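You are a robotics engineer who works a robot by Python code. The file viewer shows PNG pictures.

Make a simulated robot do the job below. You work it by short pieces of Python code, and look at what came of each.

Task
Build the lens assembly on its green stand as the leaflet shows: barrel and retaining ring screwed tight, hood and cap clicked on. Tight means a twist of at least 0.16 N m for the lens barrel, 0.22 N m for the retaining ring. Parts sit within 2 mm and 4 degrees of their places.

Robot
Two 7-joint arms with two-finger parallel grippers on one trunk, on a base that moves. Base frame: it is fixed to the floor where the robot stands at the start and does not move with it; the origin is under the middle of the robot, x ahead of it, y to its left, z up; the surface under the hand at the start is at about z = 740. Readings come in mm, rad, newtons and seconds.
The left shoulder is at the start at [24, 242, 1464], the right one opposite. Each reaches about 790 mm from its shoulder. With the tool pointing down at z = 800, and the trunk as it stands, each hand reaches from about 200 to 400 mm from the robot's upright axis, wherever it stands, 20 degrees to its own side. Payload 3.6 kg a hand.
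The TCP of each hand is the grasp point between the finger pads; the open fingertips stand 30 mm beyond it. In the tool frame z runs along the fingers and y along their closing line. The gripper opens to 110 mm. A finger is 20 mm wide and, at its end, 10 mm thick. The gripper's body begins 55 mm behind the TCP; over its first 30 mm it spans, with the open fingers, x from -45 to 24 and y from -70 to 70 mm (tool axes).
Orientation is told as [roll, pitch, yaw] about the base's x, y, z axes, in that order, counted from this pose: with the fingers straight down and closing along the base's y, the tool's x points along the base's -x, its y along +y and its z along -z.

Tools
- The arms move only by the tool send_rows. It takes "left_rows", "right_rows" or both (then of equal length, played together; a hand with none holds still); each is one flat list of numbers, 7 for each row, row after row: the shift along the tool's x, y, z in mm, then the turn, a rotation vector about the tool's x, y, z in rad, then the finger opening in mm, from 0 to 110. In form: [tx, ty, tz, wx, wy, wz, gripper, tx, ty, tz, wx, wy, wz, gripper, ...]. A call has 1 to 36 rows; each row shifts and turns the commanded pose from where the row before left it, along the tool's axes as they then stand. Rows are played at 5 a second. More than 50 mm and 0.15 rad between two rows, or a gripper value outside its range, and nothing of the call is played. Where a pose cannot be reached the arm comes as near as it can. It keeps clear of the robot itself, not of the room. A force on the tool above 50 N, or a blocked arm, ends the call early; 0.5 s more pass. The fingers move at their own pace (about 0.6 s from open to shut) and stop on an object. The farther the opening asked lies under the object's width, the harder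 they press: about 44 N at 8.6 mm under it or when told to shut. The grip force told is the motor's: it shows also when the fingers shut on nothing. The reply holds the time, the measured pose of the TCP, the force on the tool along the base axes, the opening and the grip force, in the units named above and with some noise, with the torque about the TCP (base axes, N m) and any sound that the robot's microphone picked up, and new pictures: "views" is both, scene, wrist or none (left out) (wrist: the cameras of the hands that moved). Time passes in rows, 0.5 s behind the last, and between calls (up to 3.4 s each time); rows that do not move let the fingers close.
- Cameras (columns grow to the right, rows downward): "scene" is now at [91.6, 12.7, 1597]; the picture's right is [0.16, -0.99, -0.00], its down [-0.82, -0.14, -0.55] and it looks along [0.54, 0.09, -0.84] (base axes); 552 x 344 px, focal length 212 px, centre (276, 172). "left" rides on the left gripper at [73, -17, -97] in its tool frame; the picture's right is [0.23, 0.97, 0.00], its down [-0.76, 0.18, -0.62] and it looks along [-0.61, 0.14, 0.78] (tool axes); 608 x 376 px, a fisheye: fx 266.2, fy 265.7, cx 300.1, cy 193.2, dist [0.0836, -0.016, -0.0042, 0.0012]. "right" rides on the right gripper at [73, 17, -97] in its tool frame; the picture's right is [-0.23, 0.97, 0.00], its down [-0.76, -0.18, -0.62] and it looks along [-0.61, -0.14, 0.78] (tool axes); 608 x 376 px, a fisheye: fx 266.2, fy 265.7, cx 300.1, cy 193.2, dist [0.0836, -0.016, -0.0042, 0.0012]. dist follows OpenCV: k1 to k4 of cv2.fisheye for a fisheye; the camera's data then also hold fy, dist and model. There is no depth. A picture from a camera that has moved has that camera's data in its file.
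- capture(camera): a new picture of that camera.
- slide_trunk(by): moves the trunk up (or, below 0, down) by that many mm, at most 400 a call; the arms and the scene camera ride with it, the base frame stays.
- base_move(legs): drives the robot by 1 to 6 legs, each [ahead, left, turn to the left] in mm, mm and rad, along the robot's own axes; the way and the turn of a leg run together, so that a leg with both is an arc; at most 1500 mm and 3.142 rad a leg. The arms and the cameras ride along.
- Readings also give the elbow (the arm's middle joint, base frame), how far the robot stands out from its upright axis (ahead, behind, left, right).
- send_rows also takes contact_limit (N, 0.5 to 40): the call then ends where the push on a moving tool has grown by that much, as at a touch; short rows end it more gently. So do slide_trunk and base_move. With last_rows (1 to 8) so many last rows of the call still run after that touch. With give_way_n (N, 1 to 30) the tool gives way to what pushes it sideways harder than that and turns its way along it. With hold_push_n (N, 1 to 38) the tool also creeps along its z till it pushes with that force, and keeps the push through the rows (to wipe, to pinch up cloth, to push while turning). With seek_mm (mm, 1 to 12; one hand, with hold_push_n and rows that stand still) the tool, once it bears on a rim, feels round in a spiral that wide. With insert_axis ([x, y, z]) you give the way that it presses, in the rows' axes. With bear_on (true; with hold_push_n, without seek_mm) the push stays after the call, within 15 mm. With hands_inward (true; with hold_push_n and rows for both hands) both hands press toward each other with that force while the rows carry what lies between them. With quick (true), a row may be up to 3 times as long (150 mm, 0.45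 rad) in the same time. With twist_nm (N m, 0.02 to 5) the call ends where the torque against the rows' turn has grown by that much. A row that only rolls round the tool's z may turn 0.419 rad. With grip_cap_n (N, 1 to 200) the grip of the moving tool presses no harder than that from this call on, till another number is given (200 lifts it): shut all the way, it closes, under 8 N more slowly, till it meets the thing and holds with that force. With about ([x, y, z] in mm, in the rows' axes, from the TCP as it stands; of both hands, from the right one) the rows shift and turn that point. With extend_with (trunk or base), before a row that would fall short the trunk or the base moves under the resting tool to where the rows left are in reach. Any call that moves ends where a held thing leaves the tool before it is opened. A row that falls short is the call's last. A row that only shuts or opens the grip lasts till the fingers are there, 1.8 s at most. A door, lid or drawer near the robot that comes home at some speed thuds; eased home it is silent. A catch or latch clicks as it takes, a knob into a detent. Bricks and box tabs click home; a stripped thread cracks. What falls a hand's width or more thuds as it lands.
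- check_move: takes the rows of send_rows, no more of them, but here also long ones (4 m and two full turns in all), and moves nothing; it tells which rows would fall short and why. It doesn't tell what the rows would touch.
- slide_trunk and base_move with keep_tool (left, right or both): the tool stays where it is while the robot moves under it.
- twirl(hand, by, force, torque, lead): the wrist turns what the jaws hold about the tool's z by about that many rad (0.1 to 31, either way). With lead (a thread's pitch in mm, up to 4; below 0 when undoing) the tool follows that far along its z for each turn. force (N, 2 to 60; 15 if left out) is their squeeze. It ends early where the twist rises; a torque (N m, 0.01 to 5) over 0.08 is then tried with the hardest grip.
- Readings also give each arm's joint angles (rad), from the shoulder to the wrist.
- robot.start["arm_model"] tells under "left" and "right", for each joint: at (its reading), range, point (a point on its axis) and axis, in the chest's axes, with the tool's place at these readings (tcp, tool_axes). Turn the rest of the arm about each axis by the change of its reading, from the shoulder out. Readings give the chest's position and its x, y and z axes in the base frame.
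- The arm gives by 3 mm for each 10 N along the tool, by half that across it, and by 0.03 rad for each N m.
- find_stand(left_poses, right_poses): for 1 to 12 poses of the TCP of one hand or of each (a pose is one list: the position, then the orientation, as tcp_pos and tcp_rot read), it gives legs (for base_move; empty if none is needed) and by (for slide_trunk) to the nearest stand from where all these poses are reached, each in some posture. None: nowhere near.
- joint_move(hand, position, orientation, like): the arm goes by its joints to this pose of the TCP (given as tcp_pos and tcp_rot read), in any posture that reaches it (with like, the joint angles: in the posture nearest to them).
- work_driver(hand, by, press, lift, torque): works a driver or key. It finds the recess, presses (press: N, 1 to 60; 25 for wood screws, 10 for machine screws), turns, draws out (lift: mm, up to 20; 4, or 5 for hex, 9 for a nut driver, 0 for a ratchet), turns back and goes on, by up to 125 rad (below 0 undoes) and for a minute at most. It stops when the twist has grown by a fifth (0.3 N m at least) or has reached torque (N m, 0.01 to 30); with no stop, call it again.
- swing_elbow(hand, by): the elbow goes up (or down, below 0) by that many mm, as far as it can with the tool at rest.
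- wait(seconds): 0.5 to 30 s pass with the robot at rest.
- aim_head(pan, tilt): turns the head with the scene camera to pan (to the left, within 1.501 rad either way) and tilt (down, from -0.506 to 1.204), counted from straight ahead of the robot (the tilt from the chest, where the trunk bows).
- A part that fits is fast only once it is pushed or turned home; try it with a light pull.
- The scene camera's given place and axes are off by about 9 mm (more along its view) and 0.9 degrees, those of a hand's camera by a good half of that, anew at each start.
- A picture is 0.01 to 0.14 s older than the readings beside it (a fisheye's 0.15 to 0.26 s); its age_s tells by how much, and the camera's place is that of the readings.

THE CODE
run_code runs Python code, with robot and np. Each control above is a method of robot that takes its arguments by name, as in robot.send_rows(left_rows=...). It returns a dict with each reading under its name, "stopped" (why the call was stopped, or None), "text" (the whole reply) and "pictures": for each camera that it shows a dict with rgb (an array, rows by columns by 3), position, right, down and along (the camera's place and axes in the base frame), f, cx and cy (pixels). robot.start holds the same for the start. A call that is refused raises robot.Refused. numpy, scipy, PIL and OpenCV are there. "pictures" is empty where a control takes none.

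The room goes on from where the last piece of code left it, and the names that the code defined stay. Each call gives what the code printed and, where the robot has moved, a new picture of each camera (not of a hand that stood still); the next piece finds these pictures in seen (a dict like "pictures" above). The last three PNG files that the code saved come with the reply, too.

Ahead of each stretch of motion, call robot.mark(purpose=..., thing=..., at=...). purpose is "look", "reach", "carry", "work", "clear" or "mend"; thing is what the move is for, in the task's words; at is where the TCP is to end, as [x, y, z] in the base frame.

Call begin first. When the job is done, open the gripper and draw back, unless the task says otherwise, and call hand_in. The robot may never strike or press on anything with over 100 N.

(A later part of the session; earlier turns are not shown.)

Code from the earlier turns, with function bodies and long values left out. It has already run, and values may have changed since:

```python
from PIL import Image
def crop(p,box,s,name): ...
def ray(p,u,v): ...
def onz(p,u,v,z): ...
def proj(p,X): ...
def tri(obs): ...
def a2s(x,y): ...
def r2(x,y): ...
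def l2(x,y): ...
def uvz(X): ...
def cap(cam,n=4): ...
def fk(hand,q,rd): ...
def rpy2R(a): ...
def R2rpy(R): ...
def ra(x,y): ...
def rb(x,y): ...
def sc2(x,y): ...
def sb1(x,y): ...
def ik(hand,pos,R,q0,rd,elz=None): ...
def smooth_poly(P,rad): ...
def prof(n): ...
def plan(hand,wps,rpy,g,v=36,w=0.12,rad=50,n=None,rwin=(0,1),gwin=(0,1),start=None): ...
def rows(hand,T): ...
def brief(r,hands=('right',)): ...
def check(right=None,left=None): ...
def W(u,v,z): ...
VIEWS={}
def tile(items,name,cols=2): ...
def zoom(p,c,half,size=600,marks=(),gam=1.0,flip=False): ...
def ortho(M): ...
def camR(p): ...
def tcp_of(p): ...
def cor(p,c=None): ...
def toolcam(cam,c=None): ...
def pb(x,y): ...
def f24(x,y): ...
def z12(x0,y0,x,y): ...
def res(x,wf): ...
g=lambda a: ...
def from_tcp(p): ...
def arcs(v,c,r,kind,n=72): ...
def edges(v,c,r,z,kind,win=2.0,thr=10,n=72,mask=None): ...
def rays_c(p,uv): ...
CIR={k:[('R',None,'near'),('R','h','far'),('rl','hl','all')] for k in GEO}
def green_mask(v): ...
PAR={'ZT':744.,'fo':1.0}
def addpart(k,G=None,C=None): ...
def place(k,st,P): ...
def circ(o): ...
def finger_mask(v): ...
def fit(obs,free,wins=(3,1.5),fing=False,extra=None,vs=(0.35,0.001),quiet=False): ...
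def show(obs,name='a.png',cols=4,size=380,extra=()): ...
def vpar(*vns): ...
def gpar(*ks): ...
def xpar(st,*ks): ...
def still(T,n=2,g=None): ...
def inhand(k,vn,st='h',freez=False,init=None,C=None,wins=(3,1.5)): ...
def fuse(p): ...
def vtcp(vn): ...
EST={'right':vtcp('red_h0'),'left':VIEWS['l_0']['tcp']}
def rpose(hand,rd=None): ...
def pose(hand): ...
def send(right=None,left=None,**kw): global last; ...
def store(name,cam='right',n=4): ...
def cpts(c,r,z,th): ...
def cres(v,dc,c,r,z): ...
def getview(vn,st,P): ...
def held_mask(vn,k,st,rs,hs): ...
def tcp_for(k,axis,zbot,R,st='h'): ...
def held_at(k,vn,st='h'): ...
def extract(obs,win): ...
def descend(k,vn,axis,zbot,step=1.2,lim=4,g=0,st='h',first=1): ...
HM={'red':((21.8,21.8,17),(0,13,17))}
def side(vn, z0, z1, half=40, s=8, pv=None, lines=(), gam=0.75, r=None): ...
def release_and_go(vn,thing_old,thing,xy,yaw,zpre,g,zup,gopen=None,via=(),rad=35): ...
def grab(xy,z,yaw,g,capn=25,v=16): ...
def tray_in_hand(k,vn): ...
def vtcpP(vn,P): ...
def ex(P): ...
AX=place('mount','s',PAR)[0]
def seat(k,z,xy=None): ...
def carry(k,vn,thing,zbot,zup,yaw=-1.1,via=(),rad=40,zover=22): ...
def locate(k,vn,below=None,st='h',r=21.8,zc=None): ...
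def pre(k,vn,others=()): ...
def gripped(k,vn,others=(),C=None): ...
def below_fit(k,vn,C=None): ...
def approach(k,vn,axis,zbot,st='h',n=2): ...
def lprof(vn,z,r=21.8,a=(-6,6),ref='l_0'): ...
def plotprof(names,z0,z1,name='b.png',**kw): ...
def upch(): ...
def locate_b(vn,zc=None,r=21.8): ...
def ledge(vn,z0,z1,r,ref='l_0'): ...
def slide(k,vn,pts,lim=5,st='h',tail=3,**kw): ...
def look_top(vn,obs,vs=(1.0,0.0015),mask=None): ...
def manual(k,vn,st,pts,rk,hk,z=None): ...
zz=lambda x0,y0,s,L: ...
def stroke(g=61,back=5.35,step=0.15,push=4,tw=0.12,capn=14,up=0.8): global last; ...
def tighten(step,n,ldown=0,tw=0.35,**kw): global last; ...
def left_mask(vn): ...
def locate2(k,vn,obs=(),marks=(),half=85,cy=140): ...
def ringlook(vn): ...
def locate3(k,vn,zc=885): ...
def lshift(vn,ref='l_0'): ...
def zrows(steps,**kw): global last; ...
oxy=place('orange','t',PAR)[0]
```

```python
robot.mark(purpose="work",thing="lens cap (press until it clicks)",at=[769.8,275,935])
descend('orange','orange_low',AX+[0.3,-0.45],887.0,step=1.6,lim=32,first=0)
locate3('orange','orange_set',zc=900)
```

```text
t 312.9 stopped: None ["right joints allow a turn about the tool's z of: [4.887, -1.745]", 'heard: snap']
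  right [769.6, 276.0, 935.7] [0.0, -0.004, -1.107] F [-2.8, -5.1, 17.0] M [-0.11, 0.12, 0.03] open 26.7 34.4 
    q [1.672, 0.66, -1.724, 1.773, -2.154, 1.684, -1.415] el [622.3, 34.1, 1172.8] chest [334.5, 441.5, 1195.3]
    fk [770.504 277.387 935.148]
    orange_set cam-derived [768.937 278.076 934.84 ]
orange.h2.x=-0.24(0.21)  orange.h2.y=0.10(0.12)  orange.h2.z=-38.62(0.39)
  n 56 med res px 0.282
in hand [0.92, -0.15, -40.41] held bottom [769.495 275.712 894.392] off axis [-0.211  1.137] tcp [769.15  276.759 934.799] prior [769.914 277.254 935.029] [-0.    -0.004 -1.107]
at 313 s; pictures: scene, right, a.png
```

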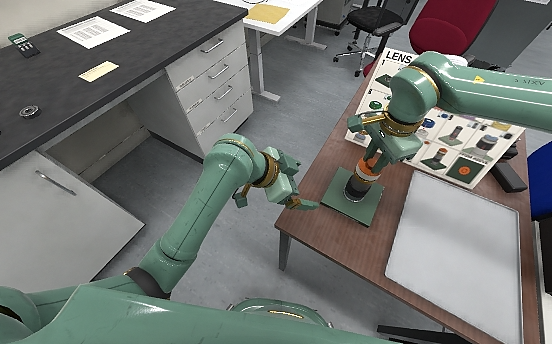

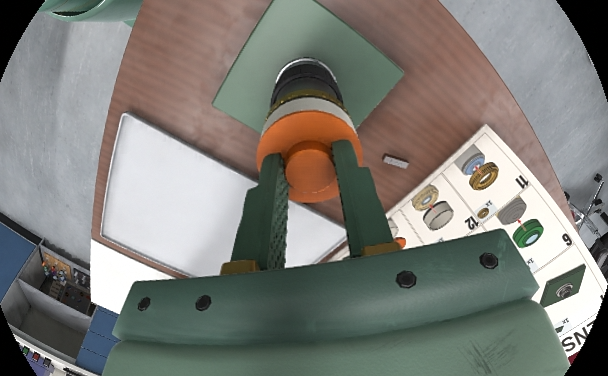

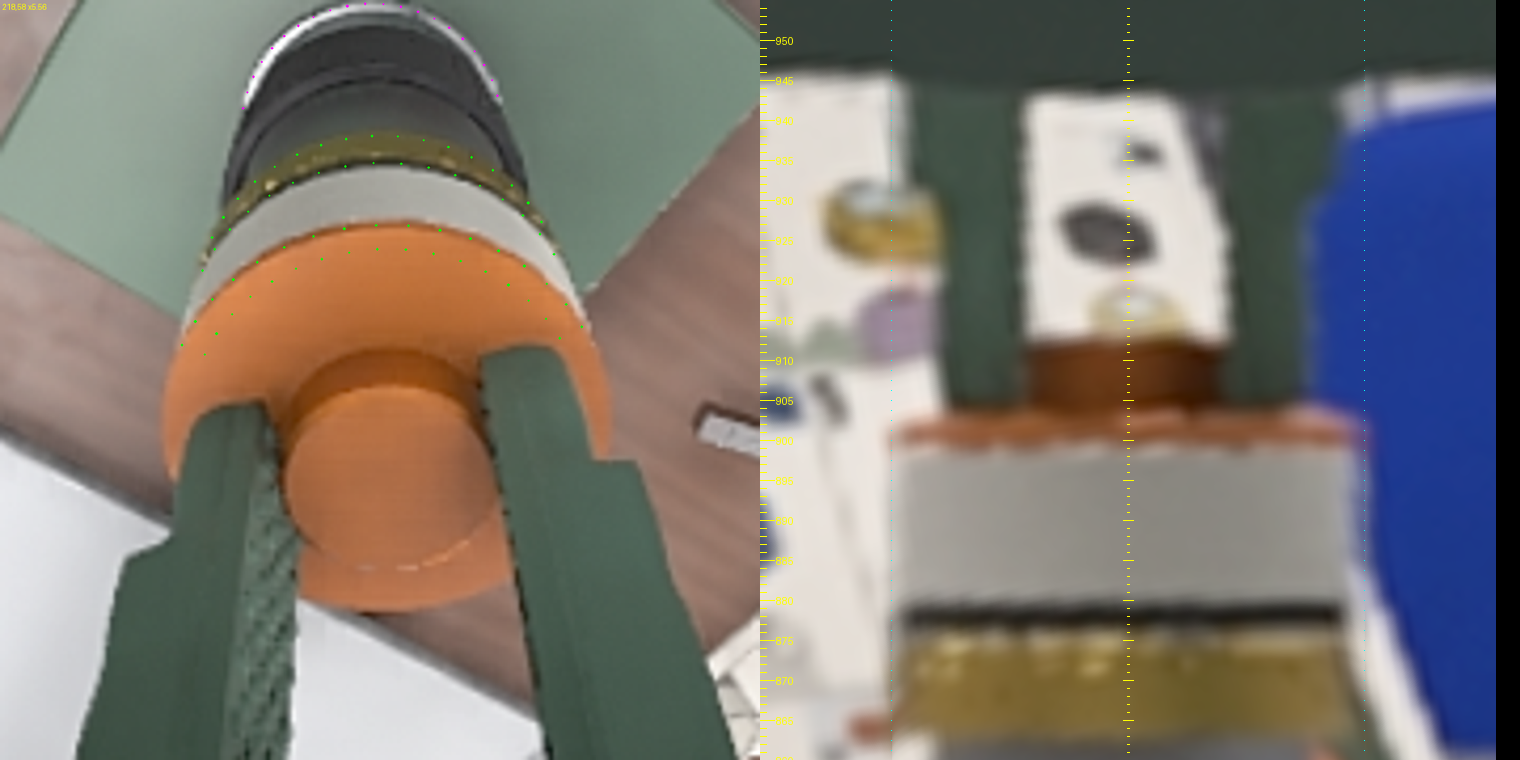

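```python
robot.mark(purpose="work",thing="lens cap (check with a light pull)",at=[769.8,275,936])
zrows([-3,-3,-2,-1,0,0,0])
locate3('orange','orange_pull',zc=900)
plotprof(['l_orange_low','l_orange_set','l_orange_pull'],865,925,r=29.6,ref='l_1',a=(-10,10))
```

```text
t 314.4 stopped: None ["right joints allow a turn about the tool's z of: [4.887, -1.571]"]
  right [769.7, 276.0, 935.7] [-0.002, -0.002, -1.107] F [-0.6, -2.1, -4.2] M [0.03, 0.03, -0.03] open 26.7 34.7 
    q [1.674, 0.663, -1.726, 1.778, -2.152, 1.686, -1.414] el [620.4, 31.5, 1175.4] chest [337.0, 440.5, 1194.0]
    orange_pull cam-derived [769.016 278.056 934.858]
orange.h2.x=-0.11(0.21)  orange.h2.y=0.08(0.11)  orange.h2.z=-38.82(0.37)
  n 57 med res px 0.247
in hand [0.92, -0.15, -40.41] held bottom [769.568 275.665 894.312] off axis [-0.138  1.09 ] tcp [769.305 276.676 934.72 ] prior [769.465 276.985 935.123] [-0.002 -0.003 -1.106]
at 314 s; pictures: scene, a.png, b.png
```

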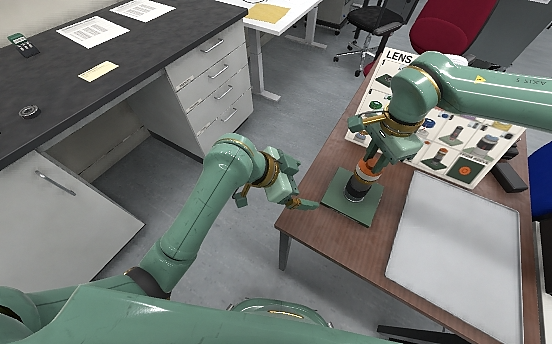

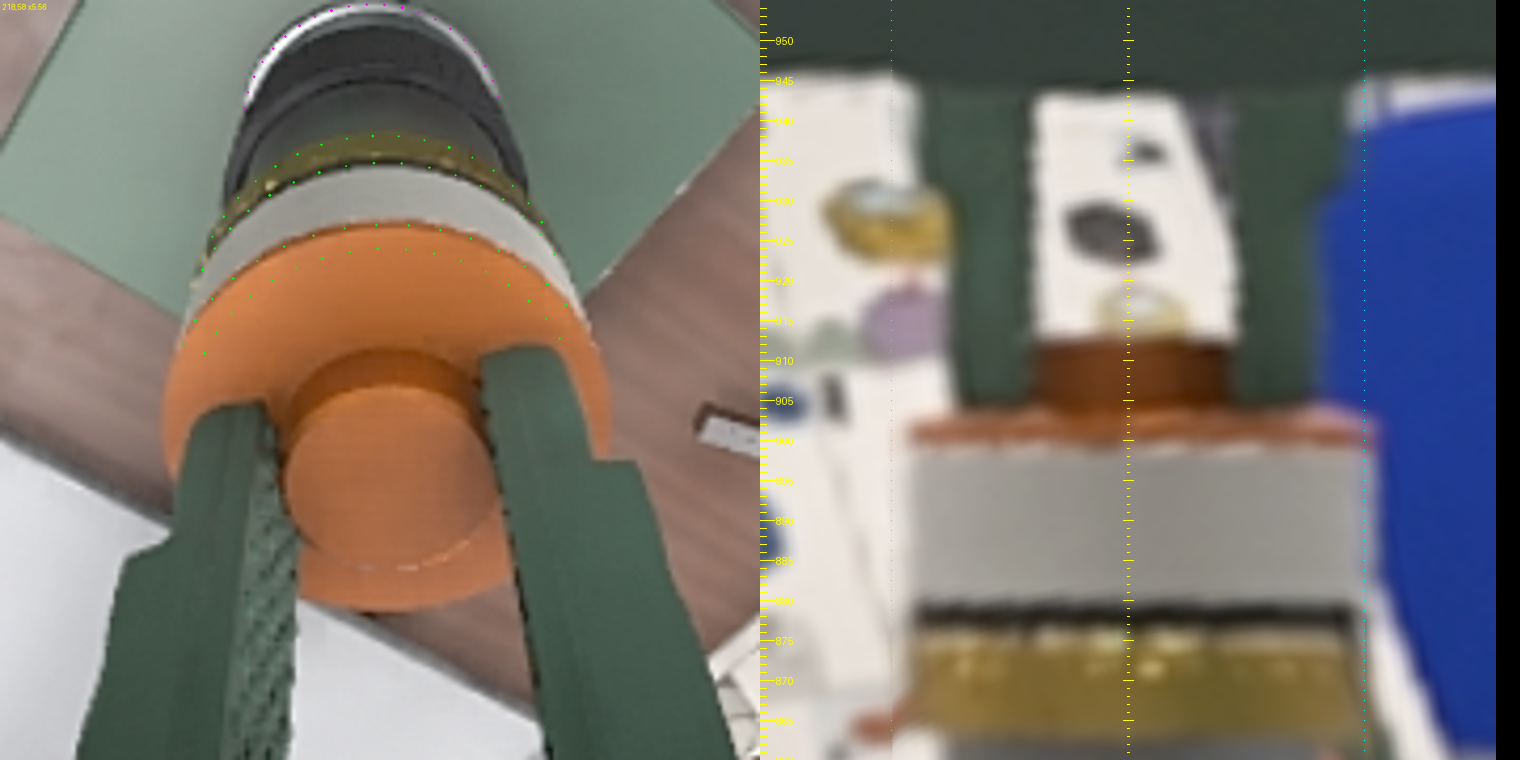

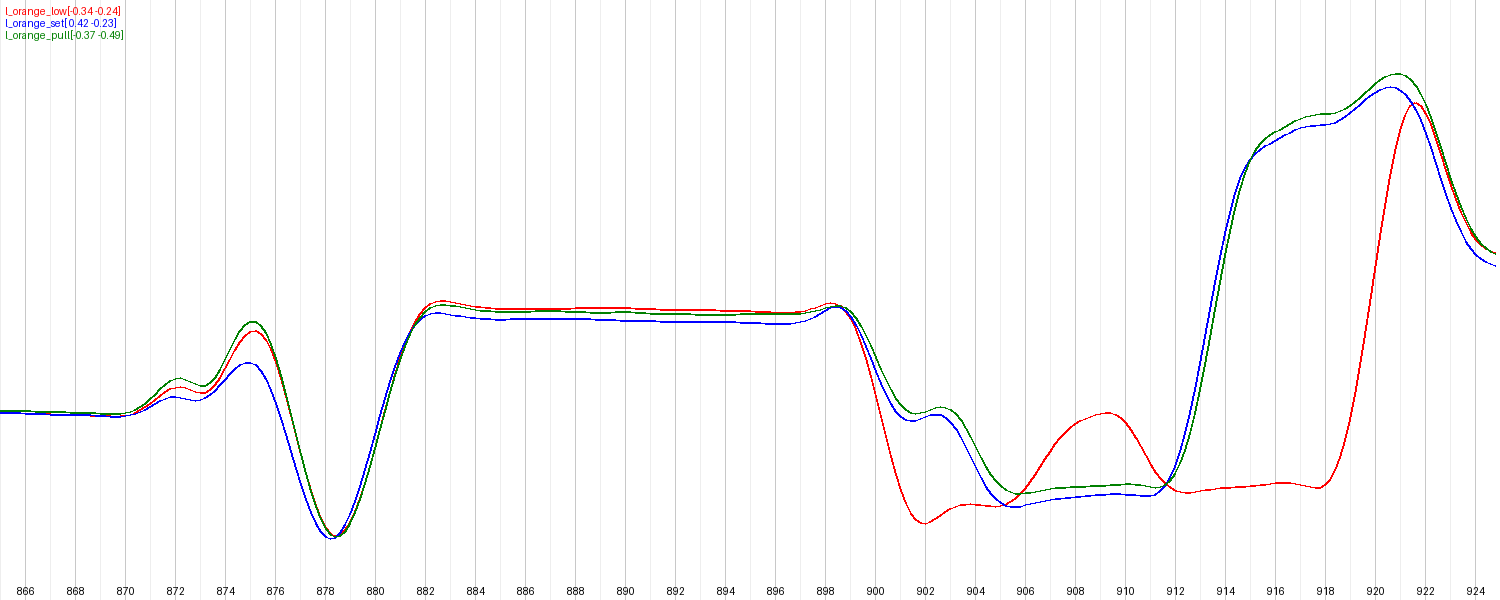

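```python
robot.mark(purpose="clear",thing="lens cap",at=[680,150,1005])
t,R=rpose('right');EST['right']=(t,R)
T=[(t,R,50)]+plan('right',[t+[0,0,65],np.array([680,150,1005.])],None,(50,80),start=(t,R),gwin=(0.3,1))
print(len(T))
print(robot.check_move(right_rows=rows('right',T))['text'])
send(T)
store('l_final','left')
side('l_final',750,930,pv='l_1',r=29.6,s=5,half=60).save('a.png')
p=robot.capture(camera='scene')['pictures']['scene']
Image.fromarray(p['rgb']).crop((280,30,552,344)).resize((1088,1256),Image.LANCZOS).save('b.png')
Image.fromarray(VIEWS['l_final']['rgb'].astype(np.uint8)).resize((1216,752),Image.LANCZOS).save('c.png')
```

```text
10
every row is in reach
t 318.0 stopped: None ["right joints allow a turn about the tool's z of: [5.061, -1.396]"]
  right [677.6, 149.2, 1004.9] [0.001, -0.003, -1.104] F [-0.8, -0.2, -0.5] M [0.03, 0.0, 0.01] open 78.5 0.1 
    q [1.878, 1.197, -1.747, 2.206, -2.117, 1.838, -1.607] el [497.0, -77.7, 1210.0] chest [336.7, 440.7, 1194.1]
    fk [ 676.628  149.511 1004.149]
at 318 s; pictures: scene, right, a.png, b.png, c.png
```

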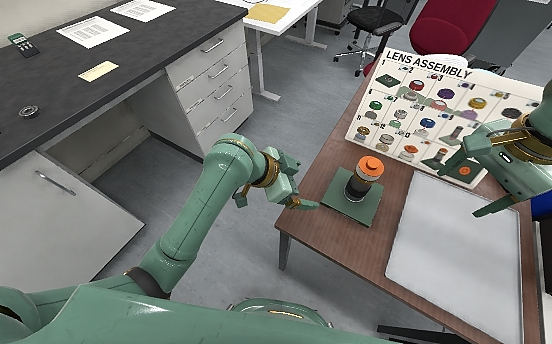

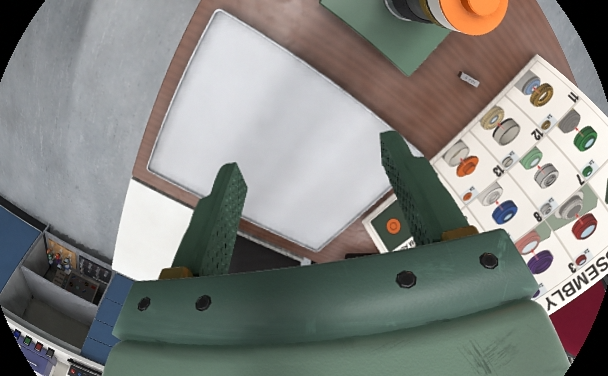

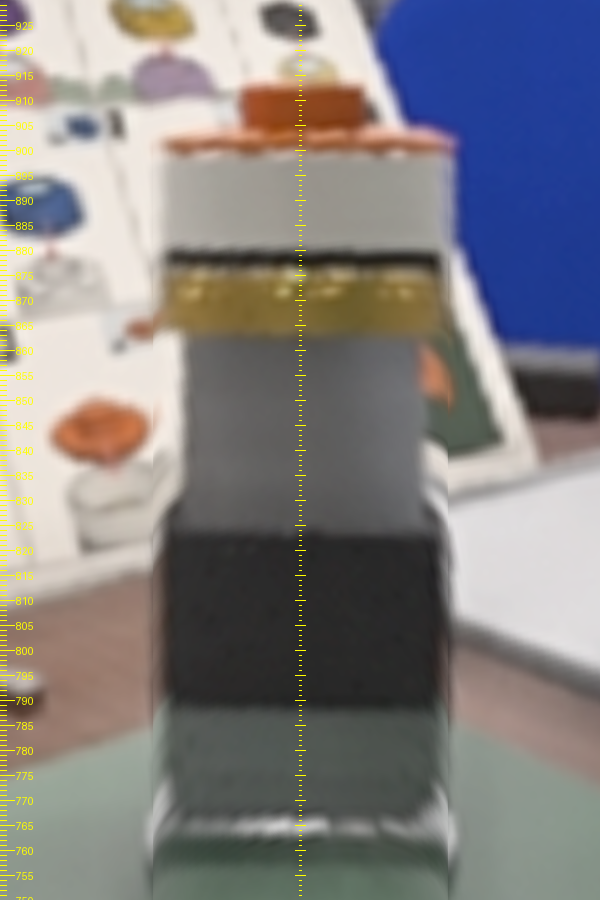

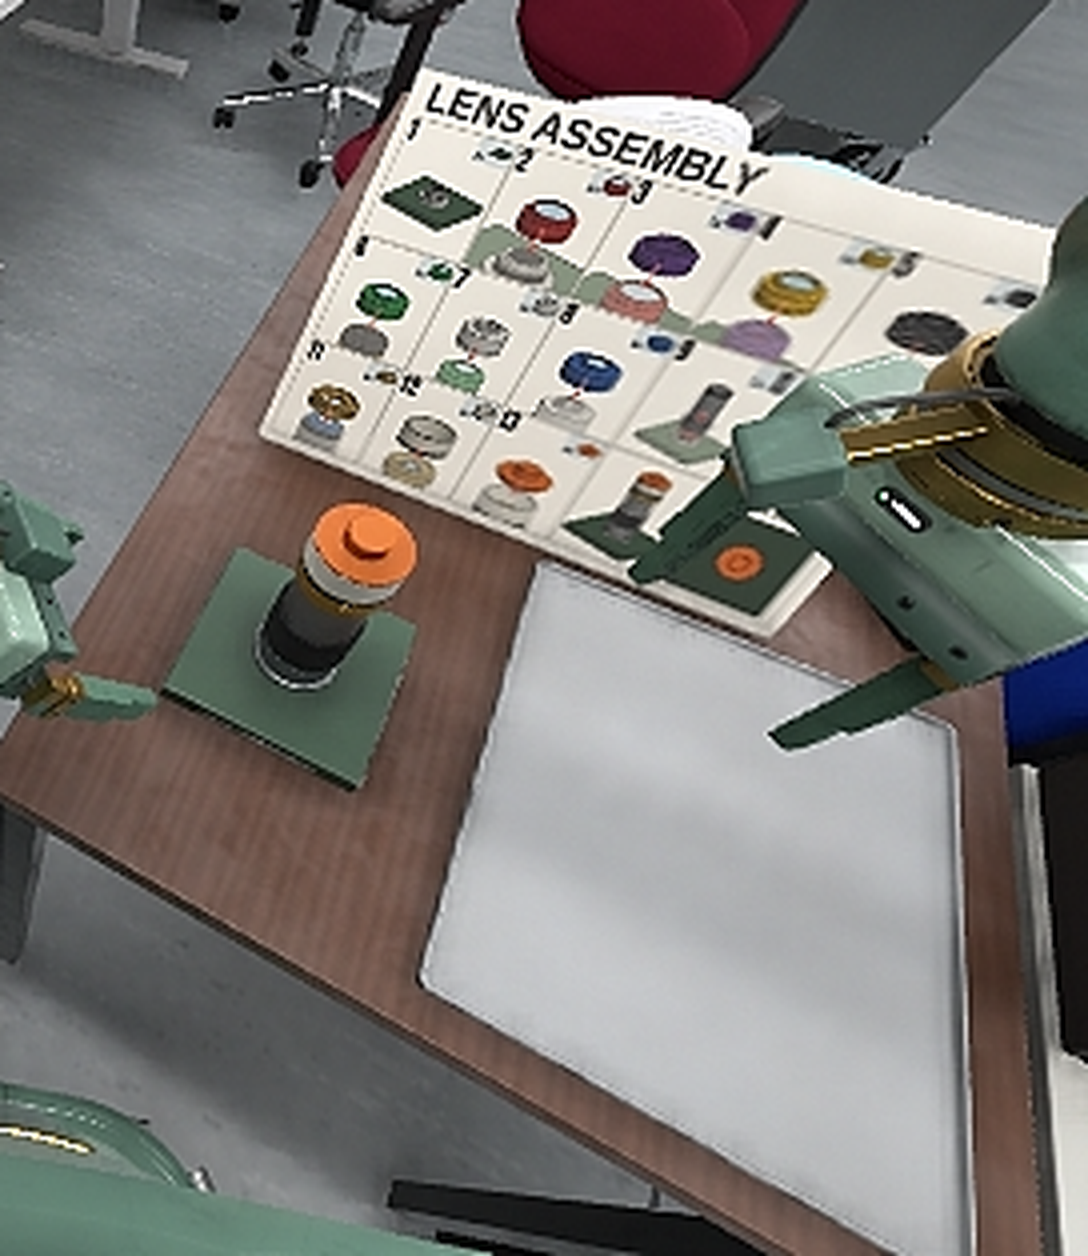

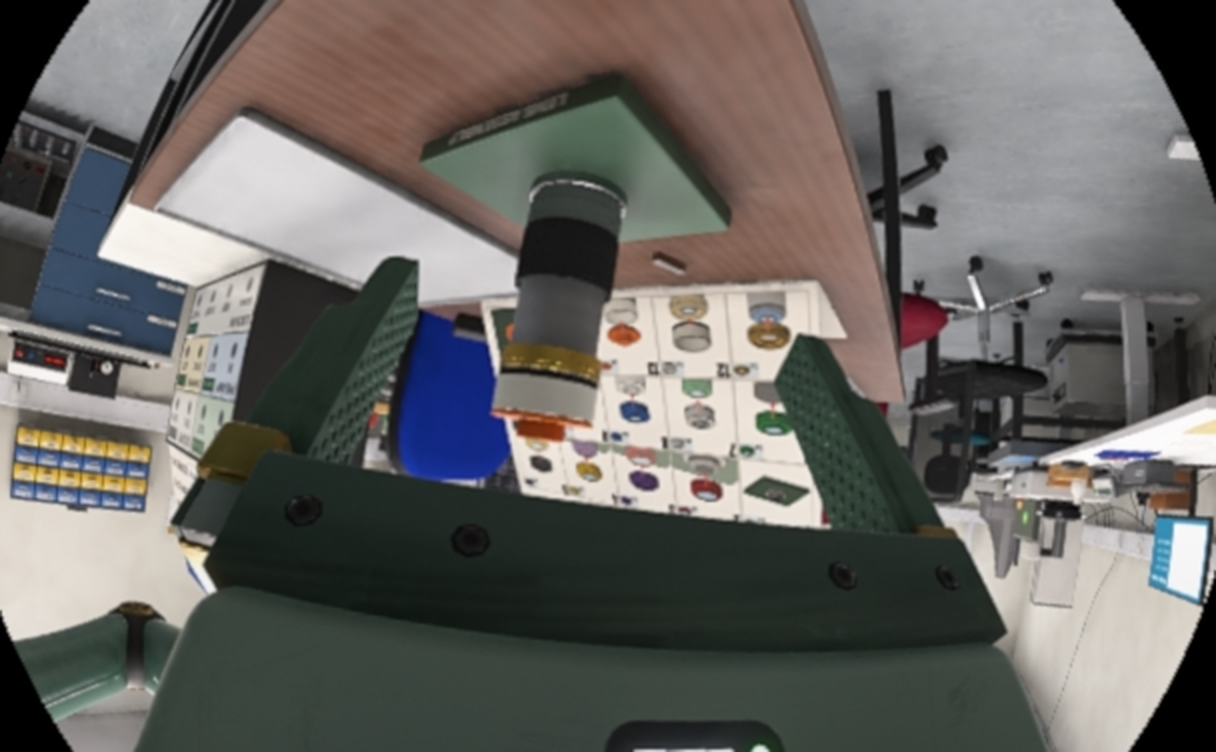

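Request:
hand_in()

```text
Handed in.
```

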